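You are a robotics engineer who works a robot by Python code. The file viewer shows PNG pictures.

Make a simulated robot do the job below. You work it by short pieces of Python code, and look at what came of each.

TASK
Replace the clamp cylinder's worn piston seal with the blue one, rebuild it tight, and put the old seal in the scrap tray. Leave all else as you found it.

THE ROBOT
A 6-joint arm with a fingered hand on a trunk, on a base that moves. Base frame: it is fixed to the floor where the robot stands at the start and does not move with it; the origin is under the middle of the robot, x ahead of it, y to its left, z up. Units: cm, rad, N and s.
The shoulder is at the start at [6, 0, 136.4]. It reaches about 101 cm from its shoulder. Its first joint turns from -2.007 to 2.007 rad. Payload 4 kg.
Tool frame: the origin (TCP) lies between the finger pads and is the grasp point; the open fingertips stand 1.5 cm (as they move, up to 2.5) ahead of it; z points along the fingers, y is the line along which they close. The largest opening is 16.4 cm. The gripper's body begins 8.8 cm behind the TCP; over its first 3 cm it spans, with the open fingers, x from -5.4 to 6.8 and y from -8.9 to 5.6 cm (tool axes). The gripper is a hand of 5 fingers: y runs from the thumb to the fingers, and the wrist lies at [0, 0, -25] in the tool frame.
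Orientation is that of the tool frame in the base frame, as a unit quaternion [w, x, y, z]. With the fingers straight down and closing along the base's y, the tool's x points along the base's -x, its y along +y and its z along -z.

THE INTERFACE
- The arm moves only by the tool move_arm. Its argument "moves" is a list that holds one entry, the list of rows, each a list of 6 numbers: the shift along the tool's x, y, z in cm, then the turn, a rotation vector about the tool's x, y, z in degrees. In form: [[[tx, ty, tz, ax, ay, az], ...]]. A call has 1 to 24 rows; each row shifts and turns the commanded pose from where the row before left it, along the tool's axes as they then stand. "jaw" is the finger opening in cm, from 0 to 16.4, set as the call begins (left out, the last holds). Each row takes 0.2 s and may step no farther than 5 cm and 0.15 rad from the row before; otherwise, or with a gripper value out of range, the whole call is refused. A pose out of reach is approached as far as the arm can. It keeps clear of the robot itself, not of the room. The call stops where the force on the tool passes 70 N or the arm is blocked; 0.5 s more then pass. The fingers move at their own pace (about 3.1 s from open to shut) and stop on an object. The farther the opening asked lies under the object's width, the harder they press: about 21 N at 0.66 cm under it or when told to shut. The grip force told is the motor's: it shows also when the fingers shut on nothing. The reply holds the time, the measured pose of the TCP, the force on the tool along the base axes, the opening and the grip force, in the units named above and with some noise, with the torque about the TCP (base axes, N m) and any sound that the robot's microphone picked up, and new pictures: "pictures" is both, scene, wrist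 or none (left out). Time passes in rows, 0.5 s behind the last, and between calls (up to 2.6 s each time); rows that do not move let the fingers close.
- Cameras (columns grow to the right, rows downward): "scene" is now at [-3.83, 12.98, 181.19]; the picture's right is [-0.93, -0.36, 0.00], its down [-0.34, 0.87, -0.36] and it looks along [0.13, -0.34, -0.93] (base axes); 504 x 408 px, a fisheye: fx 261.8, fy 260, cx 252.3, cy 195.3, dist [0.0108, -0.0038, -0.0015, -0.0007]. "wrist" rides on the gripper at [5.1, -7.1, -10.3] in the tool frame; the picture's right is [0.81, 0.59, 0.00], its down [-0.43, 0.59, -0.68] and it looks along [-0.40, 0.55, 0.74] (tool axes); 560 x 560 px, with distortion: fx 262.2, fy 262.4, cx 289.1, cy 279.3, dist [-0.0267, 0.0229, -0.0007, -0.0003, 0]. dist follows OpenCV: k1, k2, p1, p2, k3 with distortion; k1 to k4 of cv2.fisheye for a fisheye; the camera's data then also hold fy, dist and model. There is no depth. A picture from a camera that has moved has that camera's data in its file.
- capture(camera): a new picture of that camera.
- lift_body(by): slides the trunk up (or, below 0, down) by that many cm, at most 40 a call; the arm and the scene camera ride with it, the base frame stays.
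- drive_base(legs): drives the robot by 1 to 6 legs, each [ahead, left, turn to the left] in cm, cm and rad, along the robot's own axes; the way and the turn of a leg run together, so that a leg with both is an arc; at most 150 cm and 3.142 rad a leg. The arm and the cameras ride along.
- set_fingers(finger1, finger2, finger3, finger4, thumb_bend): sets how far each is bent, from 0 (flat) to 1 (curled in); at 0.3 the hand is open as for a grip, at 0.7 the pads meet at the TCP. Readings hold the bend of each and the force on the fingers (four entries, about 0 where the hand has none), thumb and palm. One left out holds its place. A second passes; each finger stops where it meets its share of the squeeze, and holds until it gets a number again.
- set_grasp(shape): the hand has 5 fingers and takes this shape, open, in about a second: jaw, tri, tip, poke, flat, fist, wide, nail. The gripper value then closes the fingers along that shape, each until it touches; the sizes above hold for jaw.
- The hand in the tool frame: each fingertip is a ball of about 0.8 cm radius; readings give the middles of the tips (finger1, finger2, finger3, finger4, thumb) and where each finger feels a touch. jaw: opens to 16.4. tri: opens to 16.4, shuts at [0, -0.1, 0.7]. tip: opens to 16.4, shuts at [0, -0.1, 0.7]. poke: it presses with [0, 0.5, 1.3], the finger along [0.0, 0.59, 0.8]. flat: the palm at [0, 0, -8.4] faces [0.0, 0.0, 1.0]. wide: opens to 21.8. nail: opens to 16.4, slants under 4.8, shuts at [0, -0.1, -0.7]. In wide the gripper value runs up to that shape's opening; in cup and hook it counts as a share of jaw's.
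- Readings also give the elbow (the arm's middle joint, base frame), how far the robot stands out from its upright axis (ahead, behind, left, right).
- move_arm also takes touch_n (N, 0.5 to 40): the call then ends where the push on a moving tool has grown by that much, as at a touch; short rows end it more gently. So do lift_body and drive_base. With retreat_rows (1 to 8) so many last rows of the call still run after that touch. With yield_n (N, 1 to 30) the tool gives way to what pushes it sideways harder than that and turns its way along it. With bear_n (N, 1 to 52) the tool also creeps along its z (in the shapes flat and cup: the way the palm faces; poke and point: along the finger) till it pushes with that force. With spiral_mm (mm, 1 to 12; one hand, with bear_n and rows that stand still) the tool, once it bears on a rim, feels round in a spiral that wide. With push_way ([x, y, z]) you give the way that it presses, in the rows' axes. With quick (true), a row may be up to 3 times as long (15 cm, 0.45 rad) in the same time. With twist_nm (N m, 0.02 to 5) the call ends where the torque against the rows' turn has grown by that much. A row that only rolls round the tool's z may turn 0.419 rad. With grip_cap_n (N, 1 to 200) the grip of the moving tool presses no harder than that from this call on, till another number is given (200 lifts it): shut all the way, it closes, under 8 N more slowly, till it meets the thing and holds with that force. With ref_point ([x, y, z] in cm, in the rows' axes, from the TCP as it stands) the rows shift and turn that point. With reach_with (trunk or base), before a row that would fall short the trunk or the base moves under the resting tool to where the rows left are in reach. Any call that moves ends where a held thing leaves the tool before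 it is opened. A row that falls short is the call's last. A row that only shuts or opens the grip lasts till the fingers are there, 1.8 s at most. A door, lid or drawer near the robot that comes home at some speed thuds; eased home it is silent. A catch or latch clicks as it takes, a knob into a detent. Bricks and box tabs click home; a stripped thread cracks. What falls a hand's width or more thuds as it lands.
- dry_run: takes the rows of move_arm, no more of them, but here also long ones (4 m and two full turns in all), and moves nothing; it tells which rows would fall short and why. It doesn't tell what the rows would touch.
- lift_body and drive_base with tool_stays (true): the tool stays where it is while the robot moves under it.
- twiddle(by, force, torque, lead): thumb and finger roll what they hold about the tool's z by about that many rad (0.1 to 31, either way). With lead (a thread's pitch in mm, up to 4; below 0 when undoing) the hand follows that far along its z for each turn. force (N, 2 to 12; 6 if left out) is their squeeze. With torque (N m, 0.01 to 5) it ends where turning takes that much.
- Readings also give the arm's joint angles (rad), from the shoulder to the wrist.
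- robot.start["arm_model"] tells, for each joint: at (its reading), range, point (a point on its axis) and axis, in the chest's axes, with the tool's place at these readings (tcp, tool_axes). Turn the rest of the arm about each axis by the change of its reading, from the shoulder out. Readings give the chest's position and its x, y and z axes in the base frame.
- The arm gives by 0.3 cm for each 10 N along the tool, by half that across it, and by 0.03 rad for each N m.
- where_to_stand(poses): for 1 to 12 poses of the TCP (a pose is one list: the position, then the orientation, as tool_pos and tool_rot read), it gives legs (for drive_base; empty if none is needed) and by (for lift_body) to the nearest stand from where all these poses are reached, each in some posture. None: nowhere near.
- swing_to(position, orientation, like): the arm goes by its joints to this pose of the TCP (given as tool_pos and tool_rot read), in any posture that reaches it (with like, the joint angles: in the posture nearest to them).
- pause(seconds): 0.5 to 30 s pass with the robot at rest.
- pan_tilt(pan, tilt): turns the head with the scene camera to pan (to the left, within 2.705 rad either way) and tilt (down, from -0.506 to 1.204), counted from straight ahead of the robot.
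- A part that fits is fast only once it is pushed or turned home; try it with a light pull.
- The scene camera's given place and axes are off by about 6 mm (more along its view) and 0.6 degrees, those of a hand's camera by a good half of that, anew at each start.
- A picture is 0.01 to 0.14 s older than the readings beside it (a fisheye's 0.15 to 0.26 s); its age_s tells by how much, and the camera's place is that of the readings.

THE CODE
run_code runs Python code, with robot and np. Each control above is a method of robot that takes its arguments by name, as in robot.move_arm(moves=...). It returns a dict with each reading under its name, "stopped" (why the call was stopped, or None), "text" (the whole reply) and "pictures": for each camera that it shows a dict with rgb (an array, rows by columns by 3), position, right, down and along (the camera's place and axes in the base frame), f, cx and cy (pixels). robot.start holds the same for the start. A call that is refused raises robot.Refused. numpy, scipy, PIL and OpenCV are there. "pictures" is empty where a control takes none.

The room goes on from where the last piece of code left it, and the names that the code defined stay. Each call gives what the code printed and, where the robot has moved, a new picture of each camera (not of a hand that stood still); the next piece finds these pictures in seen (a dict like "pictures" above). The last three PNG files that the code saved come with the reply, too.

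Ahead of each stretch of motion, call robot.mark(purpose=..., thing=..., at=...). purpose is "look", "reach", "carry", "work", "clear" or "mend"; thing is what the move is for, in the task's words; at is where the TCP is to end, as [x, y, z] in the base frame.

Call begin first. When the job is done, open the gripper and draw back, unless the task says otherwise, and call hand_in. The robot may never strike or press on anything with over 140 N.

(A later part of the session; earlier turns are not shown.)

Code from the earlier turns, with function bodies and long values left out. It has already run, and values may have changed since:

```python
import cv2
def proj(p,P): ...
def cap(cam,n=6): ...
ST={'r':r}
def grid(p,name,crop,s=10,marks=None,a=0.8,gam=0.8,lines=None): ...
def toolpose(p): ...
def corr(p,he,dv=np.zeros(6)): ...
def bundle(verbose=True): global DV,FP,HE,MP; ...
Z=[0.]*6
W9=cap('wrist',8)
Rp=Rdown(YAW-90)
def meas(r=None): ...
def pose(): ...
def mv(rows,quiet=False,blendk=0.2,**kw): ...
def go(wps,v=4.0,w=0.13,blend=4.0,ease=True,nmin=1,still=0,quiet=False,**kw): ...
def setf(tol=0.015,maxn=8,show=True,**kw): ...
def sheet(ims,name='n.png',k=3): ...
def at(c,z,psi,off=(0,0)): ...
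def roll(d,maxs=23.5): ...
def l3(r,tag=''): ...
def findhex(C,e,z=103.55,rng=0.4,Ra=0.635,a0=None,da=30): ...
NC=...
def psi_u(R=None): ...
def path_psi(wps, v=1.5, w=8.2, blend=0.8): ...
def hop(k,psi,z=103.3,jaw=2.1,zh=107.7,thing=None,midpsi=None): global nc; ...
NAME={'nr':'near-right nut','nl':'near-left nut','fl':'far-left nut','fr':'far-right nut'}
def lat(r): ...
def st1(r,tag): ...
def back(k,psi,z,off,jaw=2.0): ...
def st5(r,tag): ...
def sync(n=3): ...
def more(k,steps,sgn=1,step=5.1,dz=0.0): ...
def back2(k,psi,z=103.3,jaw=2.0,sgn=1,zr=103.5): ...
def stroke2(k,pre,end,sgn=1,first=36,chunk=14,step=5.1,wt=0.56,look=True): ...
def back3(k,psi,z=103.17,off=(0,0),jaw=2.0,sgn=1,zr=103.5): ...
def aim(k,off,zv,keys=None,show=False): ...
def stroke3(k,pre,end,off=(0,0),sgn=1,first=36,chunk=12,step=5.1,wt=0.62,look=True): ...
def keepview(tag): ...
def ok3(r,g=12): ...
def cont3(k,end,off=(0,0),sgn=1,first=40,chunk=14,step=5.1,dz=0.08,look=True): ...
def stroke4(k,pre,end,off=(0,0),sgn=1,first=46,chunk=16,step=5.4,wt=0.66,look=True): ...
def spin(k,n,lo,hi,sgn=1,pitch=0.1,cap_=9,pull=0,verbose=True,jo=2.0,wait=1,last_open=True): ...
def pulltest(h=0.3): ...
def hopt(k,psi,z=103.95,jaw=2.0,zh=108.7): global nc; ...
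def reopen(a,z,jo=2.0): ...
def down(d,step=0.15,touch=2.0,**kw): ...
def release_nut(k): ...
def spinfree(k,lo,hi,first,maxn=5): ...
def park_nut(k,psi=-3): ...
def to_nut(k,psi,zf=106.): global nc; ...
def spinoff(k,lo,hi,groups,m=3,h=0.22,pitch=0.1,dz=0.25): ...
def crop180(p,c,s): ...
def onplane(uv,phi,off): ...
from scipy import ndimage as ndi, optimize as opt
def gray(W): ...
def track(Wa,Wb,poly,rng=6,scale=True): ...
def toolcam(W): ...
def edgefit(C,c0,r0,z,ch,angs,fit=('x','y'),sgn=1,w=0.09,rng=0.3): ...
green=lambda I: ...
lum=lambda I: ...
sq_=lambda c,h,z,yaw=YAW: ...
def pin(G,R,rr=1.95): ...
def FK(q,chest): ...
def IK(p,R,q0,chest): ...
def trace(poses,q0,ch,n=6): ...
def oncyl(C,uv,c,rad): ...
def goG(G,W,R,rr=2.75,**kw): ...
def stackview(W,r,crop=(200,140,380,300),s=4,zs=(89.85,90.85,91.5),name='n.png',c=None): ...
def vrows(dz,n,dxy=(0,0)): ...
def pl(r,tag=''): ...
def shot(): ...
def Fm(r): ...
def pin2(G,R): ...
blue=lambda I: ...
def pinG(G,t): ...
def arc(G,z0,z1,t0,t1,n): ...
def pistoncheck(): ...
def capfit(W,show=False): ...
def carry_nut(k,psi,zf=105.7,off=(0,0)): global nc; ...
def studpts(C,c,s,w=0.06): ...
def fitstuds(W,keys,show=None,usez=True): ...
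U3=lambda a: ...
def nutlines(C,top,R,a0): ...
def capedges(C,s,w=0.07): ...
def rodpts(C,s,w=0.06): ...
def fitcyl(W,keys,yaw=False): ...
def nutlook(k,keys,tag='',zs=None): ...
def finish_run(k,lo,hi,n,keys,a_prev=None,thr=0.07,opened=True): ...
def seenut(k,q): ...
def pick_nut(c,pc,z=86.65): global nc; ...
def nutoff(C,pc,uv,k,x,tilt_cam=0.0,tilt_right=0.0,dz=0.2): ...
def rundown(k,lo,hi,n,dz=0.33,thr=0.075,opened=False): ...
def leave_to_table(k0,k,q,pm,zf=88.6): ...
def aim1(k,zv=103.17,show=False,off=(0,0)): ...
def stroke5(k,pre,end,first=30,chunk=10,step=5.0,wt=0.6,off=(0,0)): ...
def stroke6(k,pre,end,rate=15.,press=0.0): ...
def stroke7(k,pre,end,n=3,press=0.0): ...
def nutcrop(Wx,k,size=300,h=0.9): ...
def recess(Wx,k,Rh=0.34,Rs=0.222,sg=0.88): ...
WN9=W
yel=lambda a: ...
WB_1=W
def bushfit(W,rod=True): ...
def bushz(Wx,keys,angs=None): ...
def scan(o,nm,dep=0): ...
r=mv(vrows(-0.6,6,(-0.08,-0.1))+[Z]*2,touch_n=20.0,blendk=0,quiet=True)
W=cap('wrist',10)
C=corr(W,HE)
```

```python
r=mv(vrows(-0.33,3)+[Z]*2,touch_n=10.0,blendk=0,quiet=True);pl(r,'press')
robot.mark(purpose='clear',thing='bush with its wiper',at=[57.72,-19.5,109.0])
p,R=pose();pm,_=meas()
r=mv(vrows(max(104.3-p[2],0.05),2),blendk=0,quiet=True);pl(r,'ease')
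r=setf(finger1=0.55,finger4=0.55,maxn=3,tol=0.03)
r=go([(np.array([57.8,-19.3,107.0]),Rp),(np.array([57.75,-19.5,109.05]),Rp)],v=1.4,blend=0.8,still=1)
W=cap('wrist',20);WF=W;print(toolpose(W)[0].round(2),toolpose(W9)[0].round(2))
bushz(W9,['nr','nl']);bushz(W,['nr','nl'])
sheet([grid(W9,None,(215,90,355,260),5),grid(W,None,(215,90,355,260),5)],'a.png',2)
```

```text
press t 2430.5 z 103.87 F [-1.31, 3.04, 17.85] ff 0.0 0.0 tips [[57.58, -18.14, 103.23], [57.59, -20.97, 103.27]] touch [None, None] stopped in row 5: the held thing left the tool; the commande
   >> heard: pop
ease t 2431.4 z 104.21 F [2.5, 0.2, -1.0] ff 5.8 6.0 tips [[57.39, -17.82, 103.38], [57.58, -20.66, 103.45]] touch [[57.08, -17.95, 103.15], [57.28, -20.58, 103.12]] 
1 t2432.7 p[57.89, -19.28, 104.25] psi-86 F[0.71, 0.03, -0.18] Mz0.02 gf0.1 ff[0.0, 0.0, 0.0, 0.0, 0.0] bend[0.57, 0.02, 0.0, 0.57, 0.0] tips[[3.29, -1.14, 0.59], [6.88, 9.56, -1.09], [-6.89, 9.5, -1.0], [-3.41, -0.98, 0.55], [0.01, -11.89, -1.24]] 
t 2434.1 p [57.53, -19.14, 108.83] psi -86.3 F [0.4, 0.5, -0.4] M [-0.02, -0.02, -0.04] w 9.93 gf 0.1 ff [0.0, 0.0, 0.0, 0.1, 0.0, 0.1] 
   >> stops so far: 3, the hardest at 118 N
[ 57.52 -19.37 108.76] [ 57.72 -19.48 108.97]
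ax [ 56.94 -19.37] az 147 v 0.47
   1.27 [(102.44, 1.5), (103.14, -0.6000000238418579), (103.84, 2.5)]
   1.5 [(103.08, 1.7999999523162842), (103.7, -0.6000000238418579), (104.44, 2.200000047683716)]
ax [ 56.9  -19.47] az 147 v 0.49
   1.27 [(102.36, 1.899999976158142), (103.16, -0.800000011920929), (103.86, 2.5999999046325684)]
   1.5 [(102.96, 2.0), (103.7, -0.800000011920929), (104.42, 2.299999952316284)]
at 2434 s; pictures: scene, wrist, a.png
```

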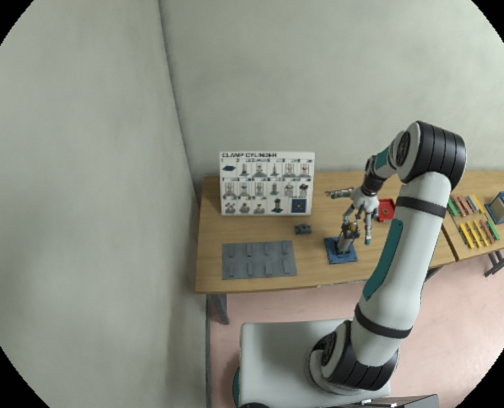

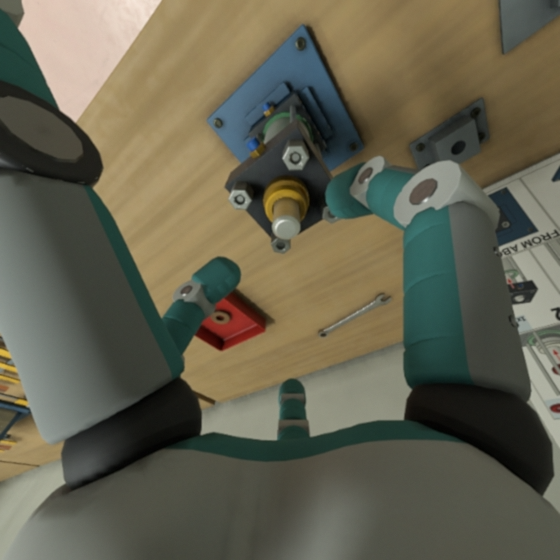

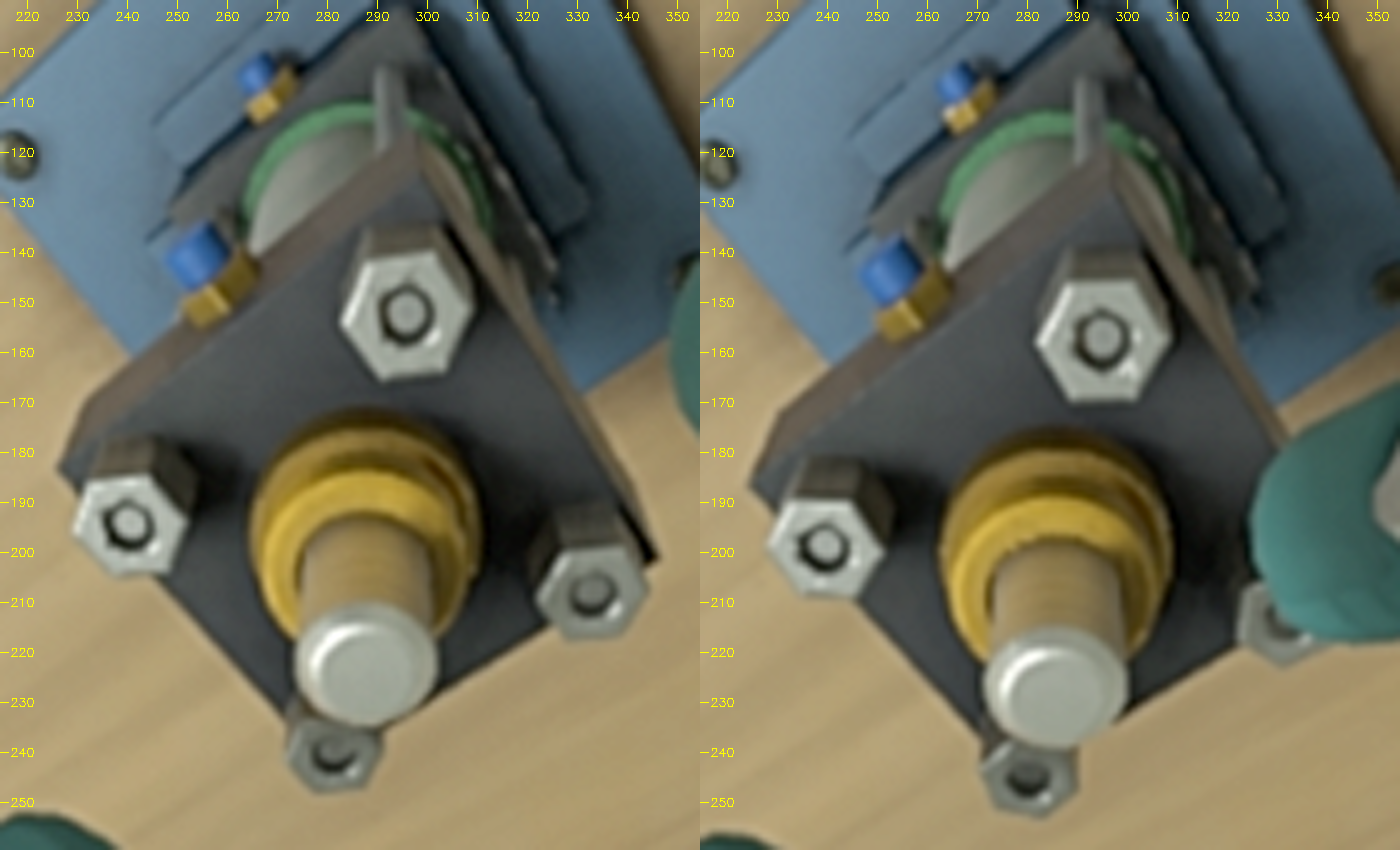

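```python
robot.mark(purpose='mend',thing='wiper, press home on the bush',at=[57.42,-19.42,105.2])
p,R=pose();pc,Rc=toolpose(W);d=np.array([56.93,-19.45])+(Rp@np.array([0.05,0.5,0]))[:2]-pc[:2];print(d)
r=go([(np.array([p[0]+d[0],p[1]+d[1],107.0]),Rp),(np.array([p[0]+d[0],p[1]+d[1],105.95]),Rp)],v=1.4,blend=0.5,quiet=True)
r=setf(finger1=0.652,finger4=0.652,maxn=3,tol=0.009)
W=cap('wrist',10);C=corr(W,HE);print(toolpose(W)[0].round(2));bushz(W,['nr','nl'])
grid(C,'a.png',(235,165,335,285),8,gam=0.6);
```

```text
[-0.09829379 -0.00116769]
2 t2437.2 p[57.46, -19.23, 105.75] psi-86 F[-0.12, 0.12, 0.01] Mz-0.03 gf0.0 ff[0.0, 0.1, 0.1, 0.0, 0.1] bend[0.65, 0.02, 0.0, 0.65, 0.0] tips[[1.74, -0.51, 0.7], [6.88, 9.56, -1.09], [-6.89, 9.5, -1.0], [-1.85, -0.63, 0.69], [0.01, -11.89, -1.24]] 
[ 57.42 -19.35 105.77]
ax [ 56.84 -19.38] az 147 v 0.61
   1.27 [(102.5, 2.200000047683716), (103.2, -0.699999988079071), (103.88, 2.5)]
   1.5 [(101.86, -0.800000011920929), (102.98, 2.200000047683716), (103.64, -0.6000000238418579), (104.32, 2.4000000953674316)]
at 2437 s; pictures: scene, wrist, a.png
```

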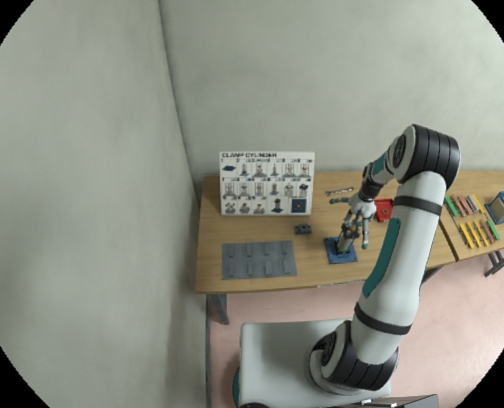

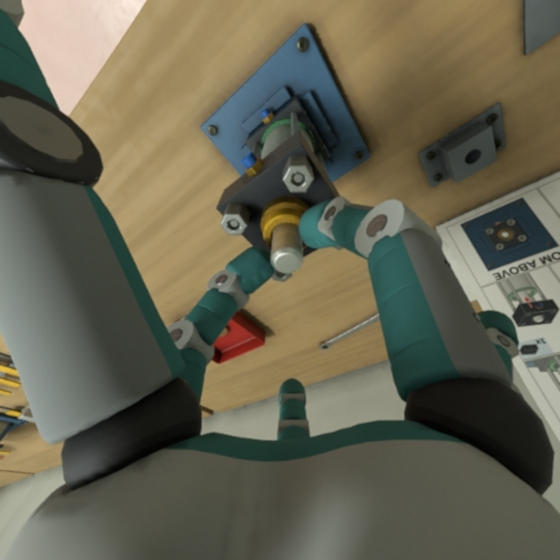

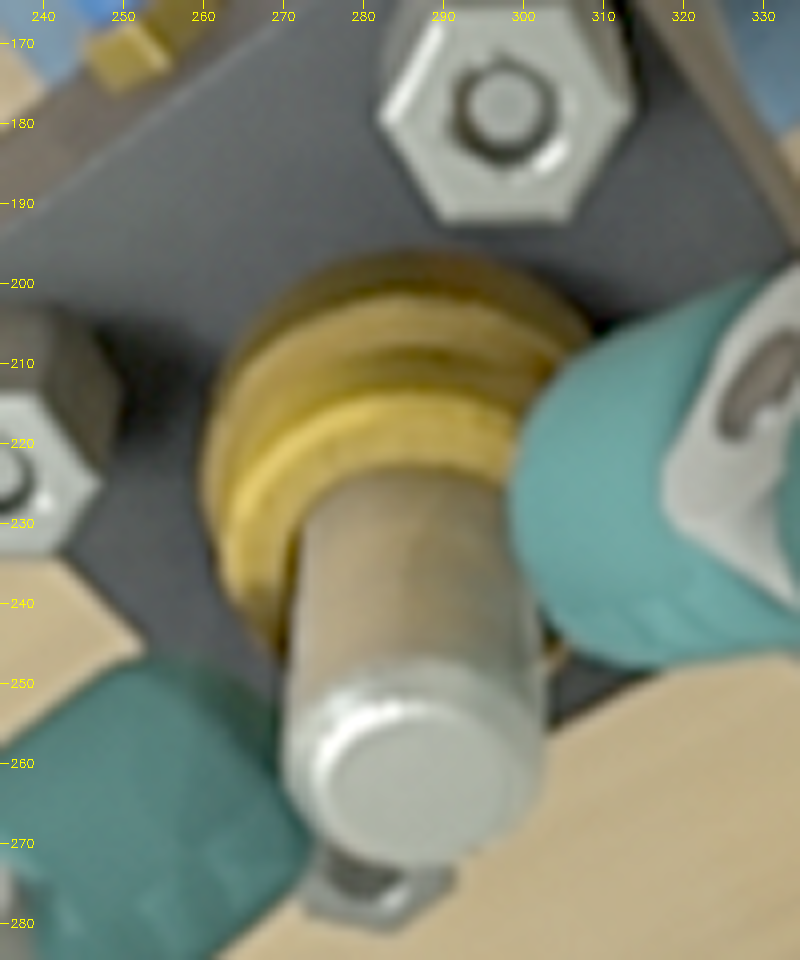

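```python
r=robot.set_fingers(finger1=0.659,finger4=0.659);ST['r']=r;pl(r,'close')
r=mv(vrows(-1.15,11),touch_n=7.0,blendk=0,quiet=True);pl(r,'press')
W=cap('wrist',10);C=corr(W,HE);print(toolpose(W)[0].round(2));bushz(W,['nr','nl'])
grid(C,'a.png',(235,165,335,285),8,gam=0.6);
```

```text
close t 2438.1 z 105.75 F [-0.17, -0.19, 0.0] ff 0.0 0.0 tips [[56.84, -17.53, 105.05], [56.95, -21.12, 105.06]] touch [None, None] 
press t 2440.8 z 104.96 F [0.0, 0.2, 5.2] ff 3.0 2.8 tips [[56.59, -17.5, 104.29], [56.88, -20.94, 104.25]] touch [[56.67, -18.0, 103.84], [56.86, -20.62, 103.96]] 
   >> heard: snap
[ 57.59 -19.29 104.9 ]
ax [ 57.02 -19.35] az 147 v 0.65
   1.27 [(102.48, 1.899999976158142), (103.04, -0.699999988079071), (103.74, 2.799999952316284), (104.52, -2.0)]
   1.5 [(101.84, -0.5), (102.92, 2.0), (103.46, -0.6000000238418579), (104.14, 2.5999999046325684)]
at 2441 s; pictures: scene, wrist, a.png
```

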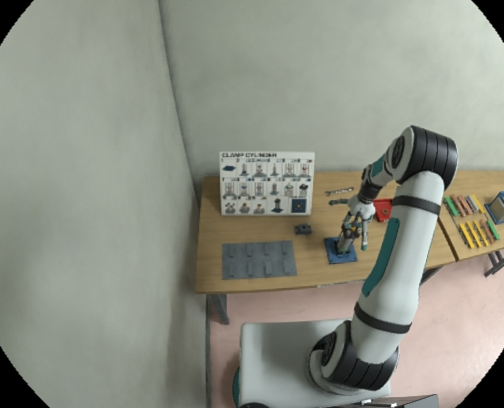

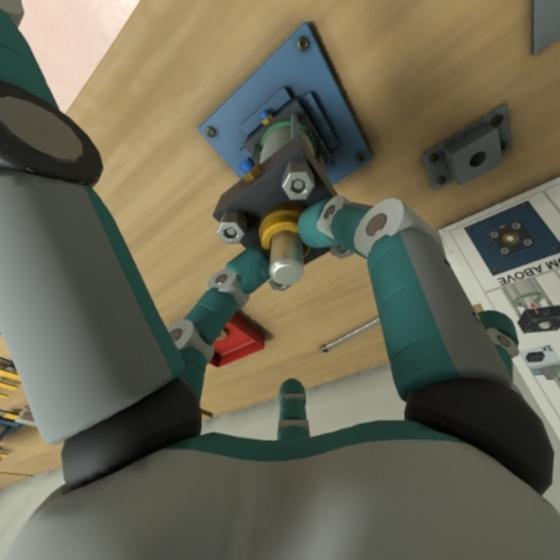

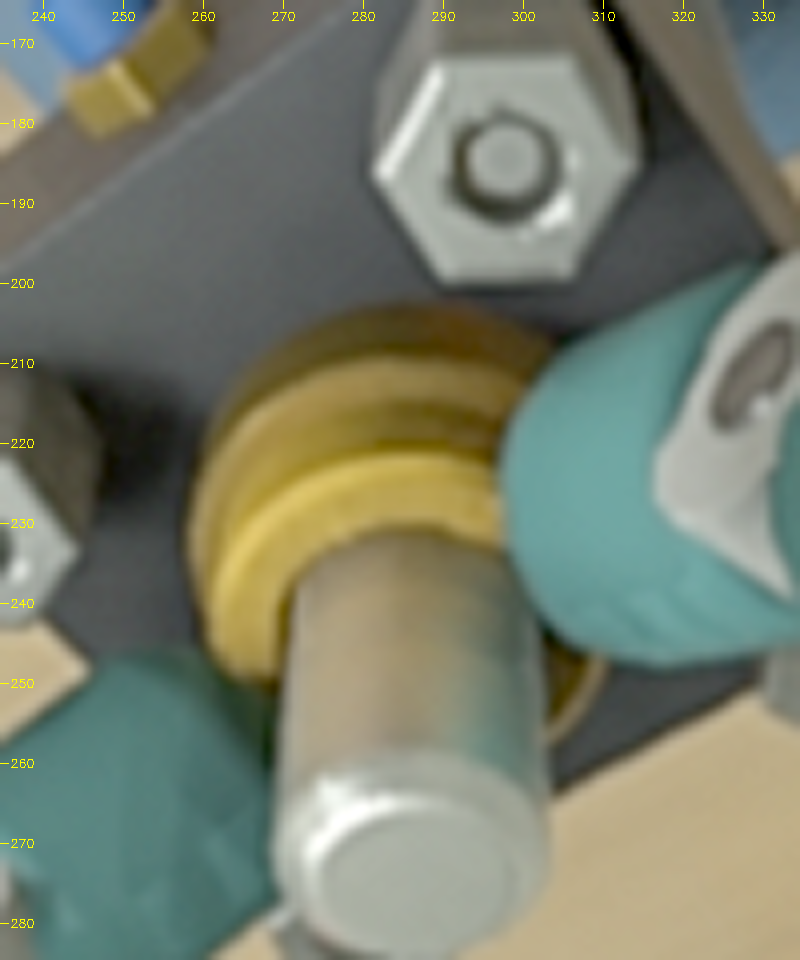

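```python
robot.mark(purpose='clear',thing='wiper',at=[57.75,-19.55,109.1])
r=mv(vrows(0.6,2),blendk=0,quiet=True);pl(r,'ease')
r=setf(finger1=0.45,finger4=0.45,maxn=1,tol=0.03)
p,R=pose()
r=go([(np.array([p[0],p[1],107.6]),Rp),(np.array([57.8,-19.6,109.15]),Rp)],v=1.6,blend=0.8,still=1)
W=cap('wrist',20);WF=W;print(toolpose(W)[0].round(2),toolpose(W9)[0].round(2))
bushz(W9,['nr','nl','fl']);bushz(W,['nr','nl','fl'])
for nm in ['W9','WF']:
    for k in('fr','nr','nl','fl'):
        s=recess(globals()[nm],k)
        if s: print(nm,s)
sheet([grid(W9,None,(215,90,355,260),5),grid(W,None,(215,90,355,260),5)],'a.png',2)
```

```text
ease t 2442.0 z 105.37 F [-0.1, 0.4, -0.2] ff 0.1 0.1 tips [[56.85, -17.68, 104.73], [57.28, -21.22, 104.68]] touch [None, None] stopped in row 2: the held thing left the tool; the commande
1 t2443.2 p[57.6, -19.31, 105.37] psi-86 F[-0.1, -0.07, 0.09] Mz0.0 gf0.1 ff[0.1, 0.0, 0.1, 0.0, 0.1] bend[0.55, 0.02, 0.0, 0.55, 0.0] tips[[3.69, -1.21, 0.68], [6.88, 9.56, -1.09], [-6.89, 9.5, -1.0], [-3.57, -1.15, 0.66], [0.01, -11.89, -1.24]] 
t 2444.6 p [57.68, -19.5, 109.08] psi -86.3 F [0.9, 0.4, 0.1] M [0.0, 0.0, 0.01] w 10.15 gf 0.1 ff [0.0, 0.1, 0.1, 0.0, 0.1, 0.1] 
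   >> stops so far: 3, the hardest at 118 N
[ 57.68 -19.61 109.01] [ 57.72 -19.48 108.97]
ax [ 56.96 -19.37] az 148 v 0.47
   1.27 [(102.4, 1.5), (103.12, -0.6000000238418579), (103.82, 2.5)]
   1.5 [(103.04, 1.7999999523162842), (103.68, -0.699999988079071), (104.42, 2.200000047683716)]
ax [ 56.96 -19.28] az 149 v 0.47
   1.27 [(102.24, 1.600000023841858), (103.7, 2.4000000953674316)]
   1.5 [(102.9, 1.7999999523162842), (103.52, -0.6000000238418579), (104.28, 2.0999999046325684)]
W9 nr a4 sc26 v0.49 az-55 d0.130 rms3.1 co[159.0, 15.0, 155.0]
W9 nl a2 sc28 v0.30 az-27 d0.135 rms3.1 co[139.0, 26.0, 126.0]
W9 fl a4 sc23 v0.55 az-12 d0.175 rms2.6 co[106.0, 34.0, 90.0]
WF fr a48 sc20 v0.68 az-34 d0.187 rms2.2 co[108.0, 23.0, 81.0]
WF nr a56 sc26 v0.49 az-54 d0.123 rms2.9 co[155.0, 18.0, 150.0]
WF nl a0 sc28 v0.30 az-25 d0.037 rms3.3 co[123.0, 34.0, 62.0]
WF fl a28 sc24 v0.55 az-11 d0.147 rms2.4 co[108.0, 29.0, 91.0]
at 2445 s; pictures: scene, wrist, a.png
```

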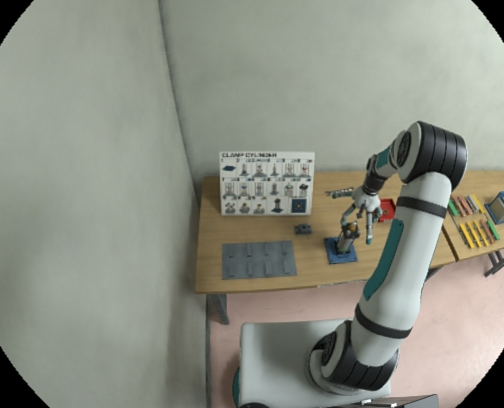

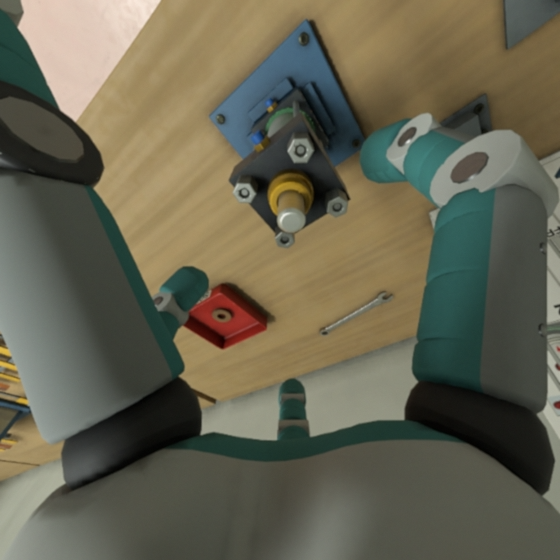

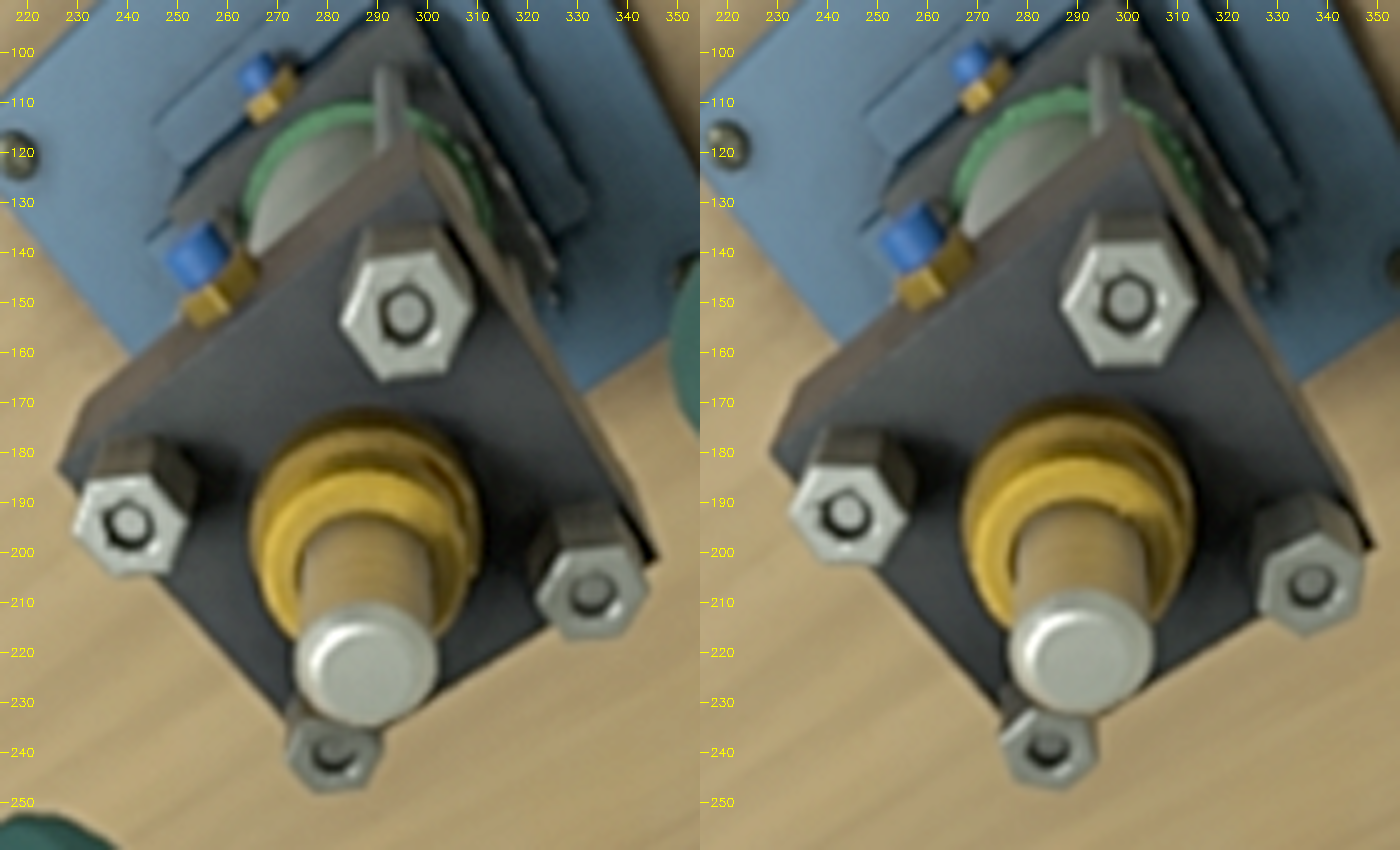

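```python
rows=[]
for Wx in(WN9,WB_1,WF):
    for k in('fr','nr','nl','fl'):
        im,c,a,v,sc=nutcrop(Wx,k,h=1.0);im=np.clip((im.astype(float)-30)*1.5,0,255).astype(np.uint8)
        cv2.putText(im,'%s a%d s%d'%(k,a,sc),(5,20),0,0.6,(255,255,0),2);rows.append(im)
sheet(rows,'a.png',4)
```

```text
at 2445 s; pictures: a.png
```

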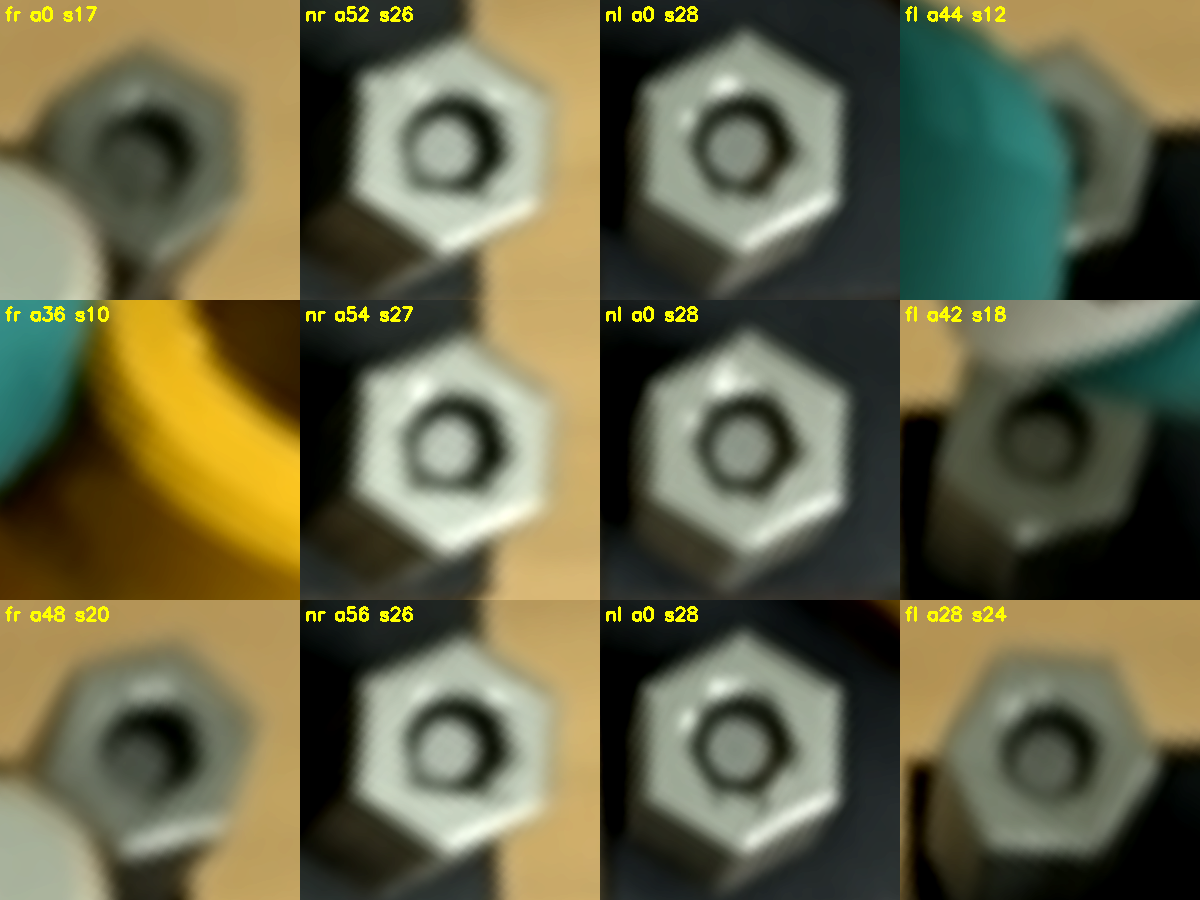

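```python
k='fl';nc=NC[k].copy()
robot.mark(purpose='mend',thing=NAME[k]+' (check and retighten)',at=[float(nc[0]),float(nc[1]),103.3])
r=robot.set_grasp(shape='nail');ST['r']=r
r=go([at(nc,108.0,-90)],v=0.3,w=0.14,quiet=True,jaw=1.8,grip_cap_n=200,still=2);st1(r,'hover')
r=go([at(nc,104.6,-90)],v=1.2,w=0.14,quiet=True);st1(r,'above')
r=mv(vrows(-1.3,6),touch_n=2.5,quiet=True,blendk=0.2);st1(r,'on')
pre,a,im=aim1(k,103.25,show=True)
```

```text
hover t2449 ps-90 z107.93 M0.00 Ft[-1.0, -0.7, -0.1] w1.97 gf0.2 ff[0.1, 0.1, 0.0] lag[-1, 4] r[1.76, 1.63, 1.91] 
  above t2450 ps-90 z104.54 M-0.01 Ft[0.5, -0.5, 0.3] w1.82 gf0.0 ff[0.0, 0.1, 0.0] lag[0, -1] r[1.72, 1.71, 1.68] 
  on t2452 ps-90 z103.25 M0.04 Ft[-0.1, 0.1, -0.9] w1.82 gf0.0 ff[0.0, 0.0, 0.0] lag[0, -1] r[1.72, 1.71, 1.68] 
  aim fl tcp [ 58.91 -17.23 103.08] nut [-0.1  -0.06] a 22 sc 25 pre [ 0.07 -0.02 -0.15] delta 8
at 2452 s; pictures: scene, wrist, n.png
```

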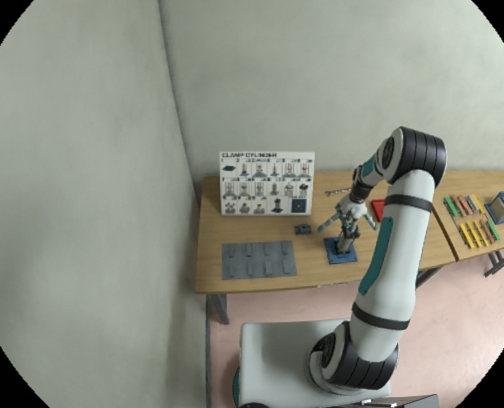

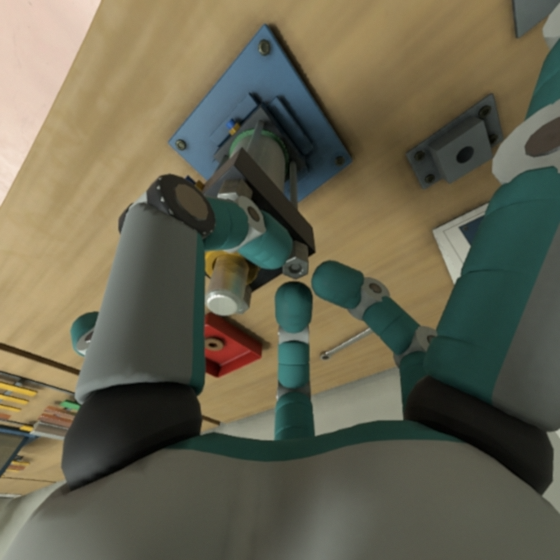

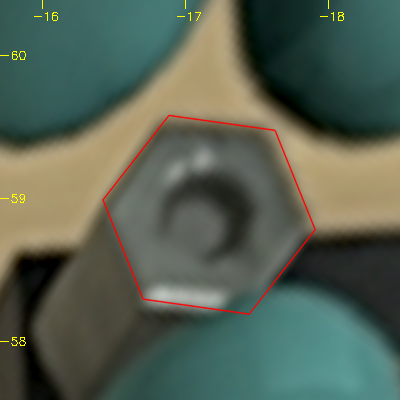

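```python
r=stroke6(k,pre,-151,rate=16)
print([l for l in r['text'].split('\n') if 'heard' in l])
r=back3(k,-95,z=103.35,sgn=-1,jaw=1.8,zr=103.6)
pre,a,im=aim1(k,103.25,show=True)
```

```text
grip t2454 ps-90 z103.50 M-0.02 Ft[-0.0, -0.6, -1.1] w0.64 gf14.5 ff[9.3, 8.4, 14.5] lag[2, -4] r[1.19, 1.36, 1.14] 
  run t2456 ps-151 z103.30 M0.06 Ft[3.2, 0.3, -2.8] w0.65 gf20.7 ff[9.9, 15.9, 18.8] lag[-18, -21] r[1.15, 1.44, 1.14] 
[]
  back t2459 ps-95 z103.26 M0.02 Ft[0.4, -0.3, 1.0] w1.73 gf0.1 ff[0.1, 0.1, 0.1] lag[-2, 1] r[1.73, 1.73, 1.72] 
  aim fl tcp [ 58.88 -17.17 103.21] nut [-0.16  0.02] a 26 sc 23 pre [ 0.09 -0.06 -0.04] delta -1
at 2459 s; pictures: scene, wrist, n.png
```

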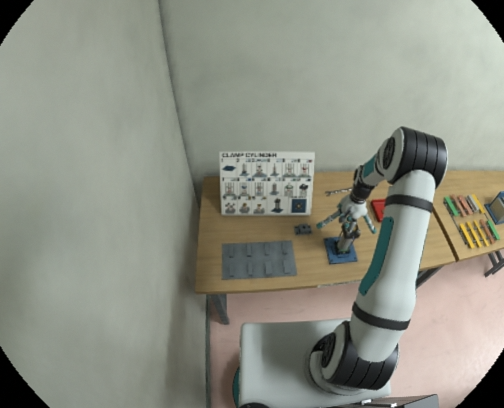

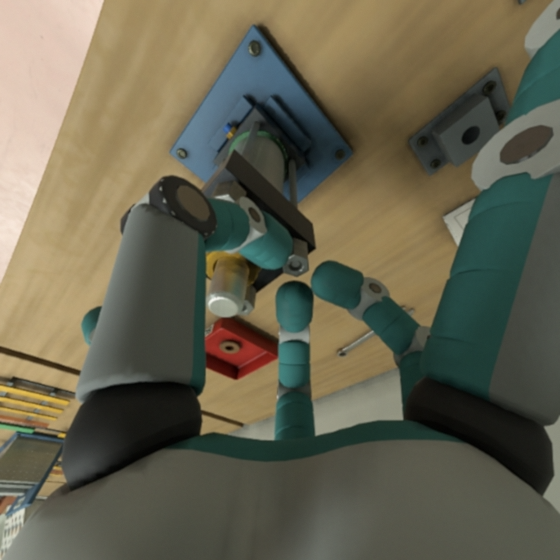

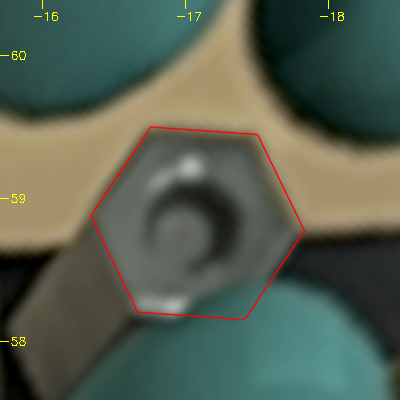

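```python
k='fr'
r=hop(k,-25,z=104.5,midpsi=-97,jaw=1.8,thing='far-right nut (check and retighten)')
robot.mark(purpose='mend',thing=NAME[k]+' (check and retighten)',at=[float(nc[0]),float(nc[1]),103.3])
r=mv(vrows(-1.2,5),touch_n=2.5,quiet=True,blendk=0.2);st1(r,'on')
pre,a,im=aim1(k,103.27,show=True)
if not r['stopped']:
    r=stroke6(k,pre,-97,rate=17)
    print([l for l in r['text'].split('\n') if 'heard' in l])
    r=back3(k,-45,z=103.35,sgn=-1,jaw=1.8,zr=103.7)
    pre,a,im2=aim1(k,103.27);sheet([im,im2],'n.png',2)
```

```text
at fr t2462.5 p[-0.05, 0.04, 104.47] psi-25 F[-0.7, 0.2, 0.0] Mz0.0 w1.73 gf0.2 ff[0.0, 0.1, 0.0] 
  on t2464 ps-25 z103.22 M0.02 Ft[-0.7, -0.6, -0.3] w1.73 gf0.0 ff[0.4, 0.0, 0.1] lag[-2, 1] r[1.73, 1.73, 1.72] 
  aim fr tcp [ 59.18 -21.26 103.2 ] nut [0.   0.14] a 48 sc 23 pre [-0.07  0.05 -0.07] delta -13
  grip t2466 ps-25 z103.50 M0.02 Ft[-0.4, -1.7, -3.5] w0.71 gf18.6 ff[10.7, 7.8, 15.9] lag[2, 3] r[1.36, 1.29, 1.18] 
  run t2469 ps-97 z103.48 M0.02 Ft[0.3, -1.3, -3.9] w0.7 gf21.0 ff[13.3, 10.4, 21.0] lag[2, 3] r[1.36, 1.29, 1.18] 
[]
  back t2472 ps-45 z103.16 M0.01 Ft[-0.2, 0.2, 0.0] w1.72 gf0.1 ff[0.0, 0.0, 0.1] lag[0, 3] r[1.78, 1.69, 1.65] 
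  aim fr tcp [ 59.26 -21.29 103.16] nut [0.06 0.1 ] a 30 sc 23 pre [-0.03  0.06 -0.11] delta -15
at 2472 s; pictures: scene, wrist, n.png
```

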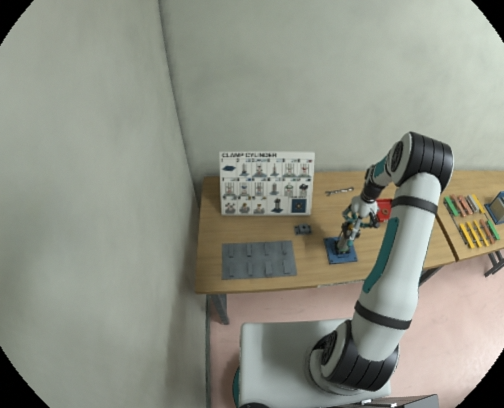

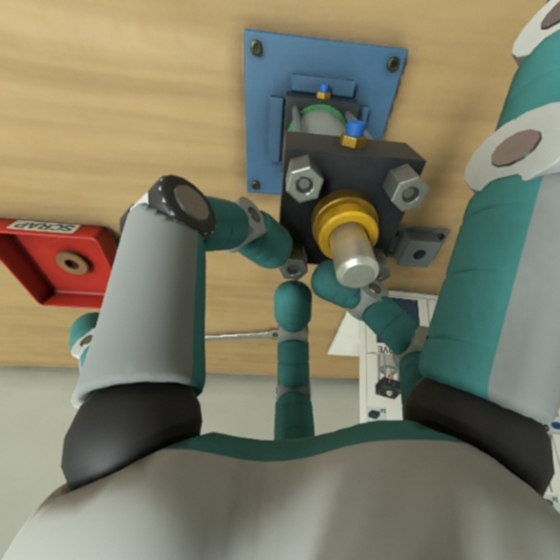

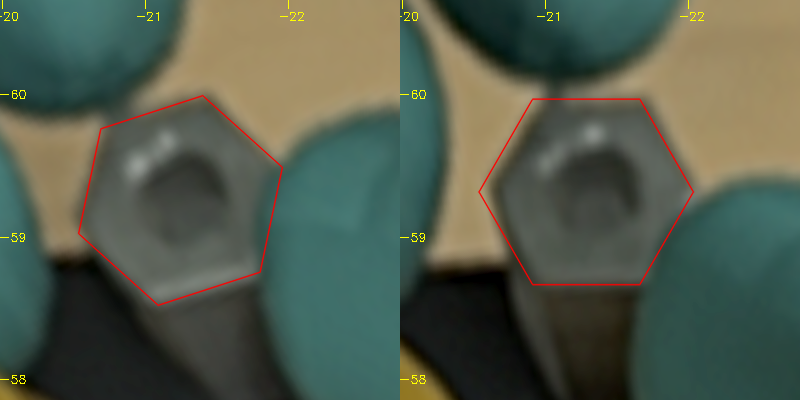

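```python
ims=[];a_prev=30
for i in range(4):
    robot.mark(purpose='mend',thing=NAME[k]+' (retighten)',at=[float(nc[0]),float(nc[1]),103.3])
    if abs(psi_u()+25)>2: r=mv(roll(-25-psi_u(),22),quiet=True,blendk=0)
    pre,a,im=aim1(k,103.27);ims.append(im)
    r=stroke6(k,pre,-97,rate=17);M=r['moment'][2];L=sum(lat(r))
    hd=[l for l in r['text'].split('\n') if 'heard' in l]
    if hd: print(hd)
    r=back3(k,-25,z=103.35,sgn=-1,jaw=1.8,zr=103.7)
    if M>0.09 or L<-18 or hd: break
pre,a,im=aim1(k,103.27);ims.append(im)
sheet([cv2.resize(i,(300,300)) for i in ims],'n.png',5)
```

```text
aim fr tcp [ 59.33 -21.44 103.14] nut [ 0.06 -0.04] a 30 sc 23 pre [ 0.01  0.01 -0.13] delta 5
  grip t2475 ps-25 z103.39 M-0.06 Ft[0.0, 0.8, -2.2] w0.55 gf20.9 ff[13.6, 12.2, 19.9] lag[0, 3] r[1.25, 1.37, 1.06] 
  run t2477 ps-97 z103.37 M0.03 Ft[0.1, -0.6, -5.8] w0.56 gf21.1 ff[14.8, 12.6, 23.0] lag[0, -4] r[1.25, 1.33, 1.06] 
  back t2480 ps-25 z103.28 M-0.04 Ft[-0.8, -0.3, -0.1] w1.88 gf0.0 ff[0.2, 0.1, 0.0] lag[3, -2] r[1.72, 1.68, 1.72] 
  aim fr tcp [ 59.24 -21.31 103.26] nut [ 0.1  -0.02] a 24 sc 21 pre [-0.14 -0.03 -0.01] delta 11
  grip t2483 ps-25 z103.39 M0.02 Ft[0.6, 0.8, -1.7] w0.87 gf14.5 ff[8.5, 8.3, 12.4] lag[-4, 4] r[1.31, 1.27, 1.23] 
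  run t2486 ps-97 z103.34 M-0.01 Ft[0.4, -1.6, 2.9] w0.8 gf21.3 ff[11.2, 10.5, 16.4] lag[-4, 1] r[1.31, 1.22, 1.26] 
  back t2489 ps-25 z103.22 M0.00 Ft[0.0, 1.2, -0.5] w1.71 gf0.0 ff[0.0, 0.0, 0.1] lag[2, -2] r[1.73, 1.68, 1.75] 
  aim fr tcp [ 59.35 -21.26 103.26] nut [-0.08  0.06] a 14 sc 21 pre [ 0.12 -0.13 -0.01] delta 21
  grip t2491 ps-25 z103.39 M0.01 Ft[-1.0, 0.6, -1.2] w0.77 gf18.2 ff[8.3, 10.6, 13.4] lag[0, 2] r[1.2, 1.41, 1.24] 
  run t2493 ps-97 z103.39 M0.05 Ft[1.8, 2.3, -0.5] w0.73 gf20.8 ff[13.6, 10.7, 19.4] lag[-1, 2] r[1.3, 1.41, 1.05] 
  back t2496 ps-25 z103.41 M0.01 Ft[0.4, -1.2, 0.2] w1.73 gf0.1 ff[0.1, 0.0, 0.0] lag[3, 0] r[1.73, 1.66, 1.74] 
  aim fr tcp [ 59.28 -21.34 103.31] nut [-0.06 -0.08] a 4 sc 21 pre [ 0.02 -0.14  0.04] delta -29
  grip t2499 ps-25 z103.28 M0.01 Ft[0.5, 1.0, -1.3] w0.74 gf18.0 ff[9.3, 9.4, 13.0] lag[-3, 4] r[1.27, 1.23, 1.19] 
  run t2501 ps-97 z103.32 M0.14 Ft[0.4, 1.7, -4.2] w0.62 gf21.6 ff[13.7, 14.5, 18.7] lag[-17, -12] r[1.24, 1.24, 1.09] 
  back t2505 ps-25 z103.43 M-0.01 Ft[-0.2, 0.1, -1.0] w1.81 gf0.0 ff[0.8, 0.1, 0.1] lag[1, -1] r[1.75, 1.75, 1.7] 
  aim fr tcp [ 59.31 -21.46 103.31] nut [ 0.08 -0.14] a 30 sc 21 pre [-0.05 -0.04  0.04] delta 5
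at 2505 s; pictures: scene, wrist, n.png
```

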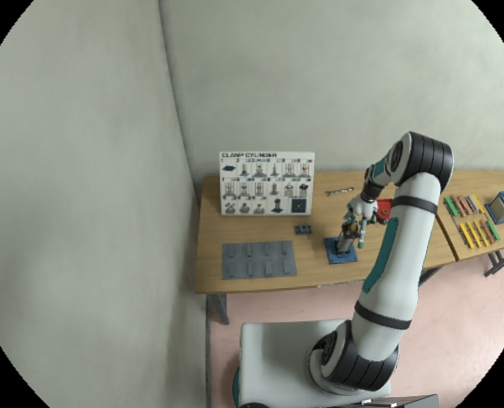

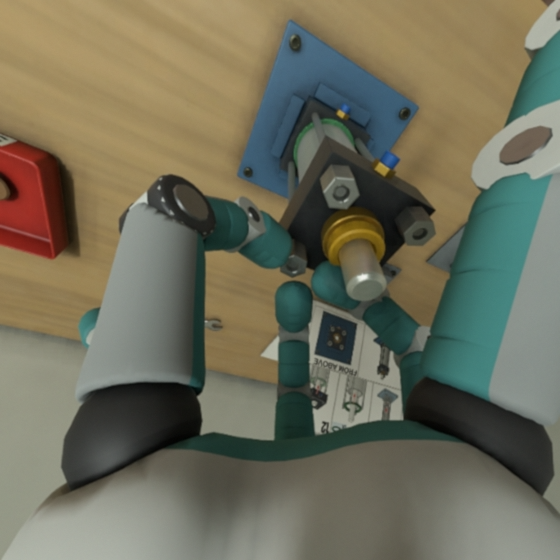

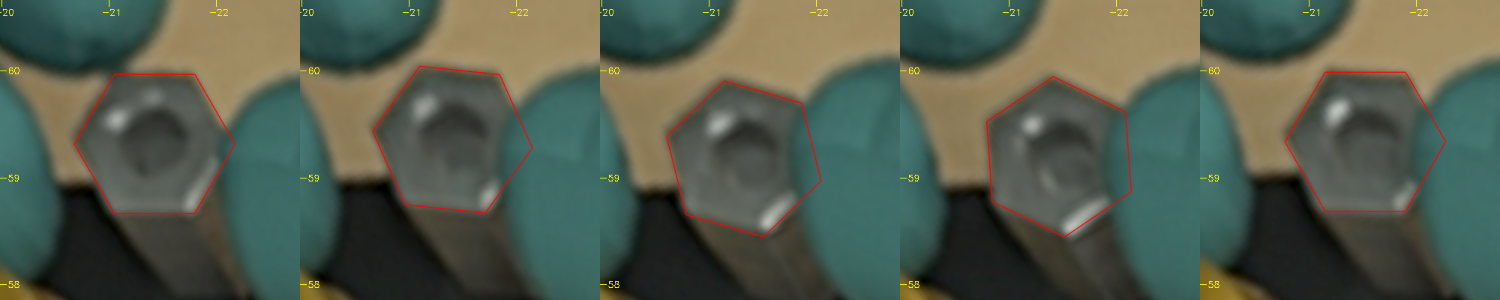

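```python
p,R=pose()
robot.mark(purpose='mend',thing=NAME[k]+' (retighten)',at=[float(nc[0]),float(nc[1]),103.3])
r=go(path_psi([(*p[:2],107.7,-35),(*p[:2],107.8,-50)]),v=1.6,w=0.145,blend=0.5,quiet=True,ease=False)
r=mv(roll(-108),quiet=True)
r=go(path_psi([(*nc,107.6,-174),(*nc,104.5,-177)]),v=1.5,w=0.145,blend=0.5,quiet=True);st1(r,'above')
r=mv(vrows(-1.2,5),touch_n=2.5,quiet=True,blendk=0.2);st1(r,'on')
pre,a,im=aim1(k,103.3,show=True)
if not r['stopped']:
    r=stroke6(k,pre,-241,rate=15)
    print([l for l in r['text'].split('\n') if 'heard' in l])
    r=back3(k,-190,z=103.35,sgn=-1,jaw=1.8,zr=103.7)
    pre,a,im2=aim1(k,103.27);sheet([im,im2],'n.png',2)
```

```text
above t2509 ps-177 z104.38 M-0.03 Ft[-0.9, 0.8, -0.2] w1.77 gf0.0 ff[0.1, 0.0, 0.0] lag[0, -1] r[1.69, 1.75, 1.7] 
  on t2510 ps-177 z103.31 M-0.01 Ft[0.9, 0.0, 0.7] w1.77 gf0.1 ff[0.0, 0.0, 0.1] lag[0, -1] r[1.69, 1.75, 1.7] 
  aim fr tcp [ 59.16 -21.5  103.27] nut [-0.1  0. ] a 26 sc 21 pre [ 0.01 -0.12 -0.03] delta -23
  grip t2513 ps-177 z103.41 M-0.02 Ft[-0.2, -0.6, -1.4] w0.8 gf17.6 ff[8.7, 8.2, 13.1] lag[-1, -1] r[1.21, 1.24, 1.21] 
  run t2515 ps-241 z103.44 M0.08 Ft[2.4, 0.6, -0.0] w0.66 gf21.1 ff[12.7, 16.9, 16.6] lag[-29, -14] r[1.31, 1.41, 1.08] 
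[]
  back t2518 ps-190 z103.33 M-0.01 Ft[0.8, -0.5, 0.3] w1.78 gf0.0 ff[0.0, 0.0, 0.1] lag[-3, -1] r[1.81, 1.71, 1.71] 
  aim fr tcp [ 59.27 -21.35 103.35] nut [-0.08 -0.08] a 14 sc 24 pre [-0.07  0.12  0.08] delta -24
at 2518 s; pictures: scene, wrist, n.png
```

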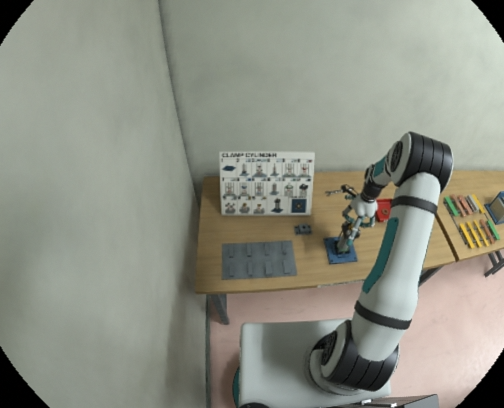

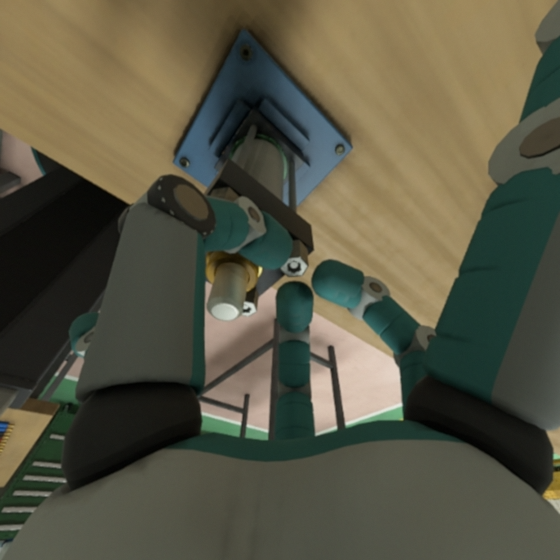

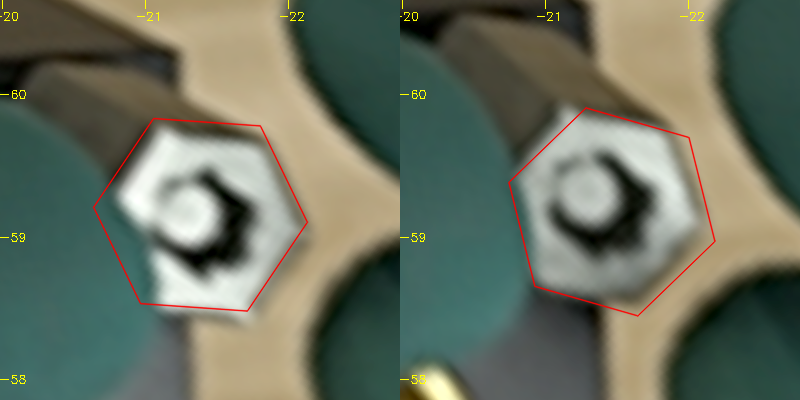

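```python
robot.mark(purpose='mend',thing=NAME[k]+' (retighten)',at=[float(nc[0]),float(nc[1]),103.3])
r=mv(roll(-173-psi_u(),22),quiet=True,blendk=0);st1(r,'start')
pre,a,im=aim1(k,103.38)
r=stroke6(k,pre,-243,rate=17,press=0.05)
print([l for l in r['text'].split('\n') if 'heard' in l])
r=back3(k,-205,z=103.35,sgn=-1,jaw=1.8,zr=103.7)
pre,a,im2=aim1(k,103.27);sheet([im,im2],'n.png',2)
```

```text
start t2519 ps-173 z103.33 M0.02 Ft[-0.6, -0.6, 0.7] w1.78 gf0.1 ff[0.0, 0.1, 0.1] lag[-3, -1] r[1.81, 1.71, 1.71] 
  aim fr tcp [ 59.03 -21.35 103.35] nut [-0.22 -0.06] a 24 sc 27 pre [-0.    0.09 -0.03] delta -17
  grip t2522 ps-173 z103.39 M-0.06 Ft[-0.3, -1.1, -0.9] w0.58 gf15.2 ff[8.5, 10.0, 15.2] lag[-2, 0] r[1.18, 1.22, 1.16] 
  run t2525 ps-243 z103.52 M0.20 Ft[-0.4, -0.1, -5.0] w0.58 gf21.5 ff[11.3, 20.0, 22.8] lag[-18, -19] r[1.17, 1.35, 1.16] 
[]
  back t2528 ps-205 z103.34 M0.03 Ft[0.1, 0.1, -0.5] w1.86 gf0.0 ff[0.0, 0.0, 0.1] lag[-1, 0] r[1.69, 1.72, 1.73] 
  aim fr tcp [ 59.28 -21.32 103.35] nut [-0.12  0.02] a 0 sc 26 pre [-0.11  0.1   0.08] delta -25
at 2528 s; pictures: scene, wrist, n.png
```

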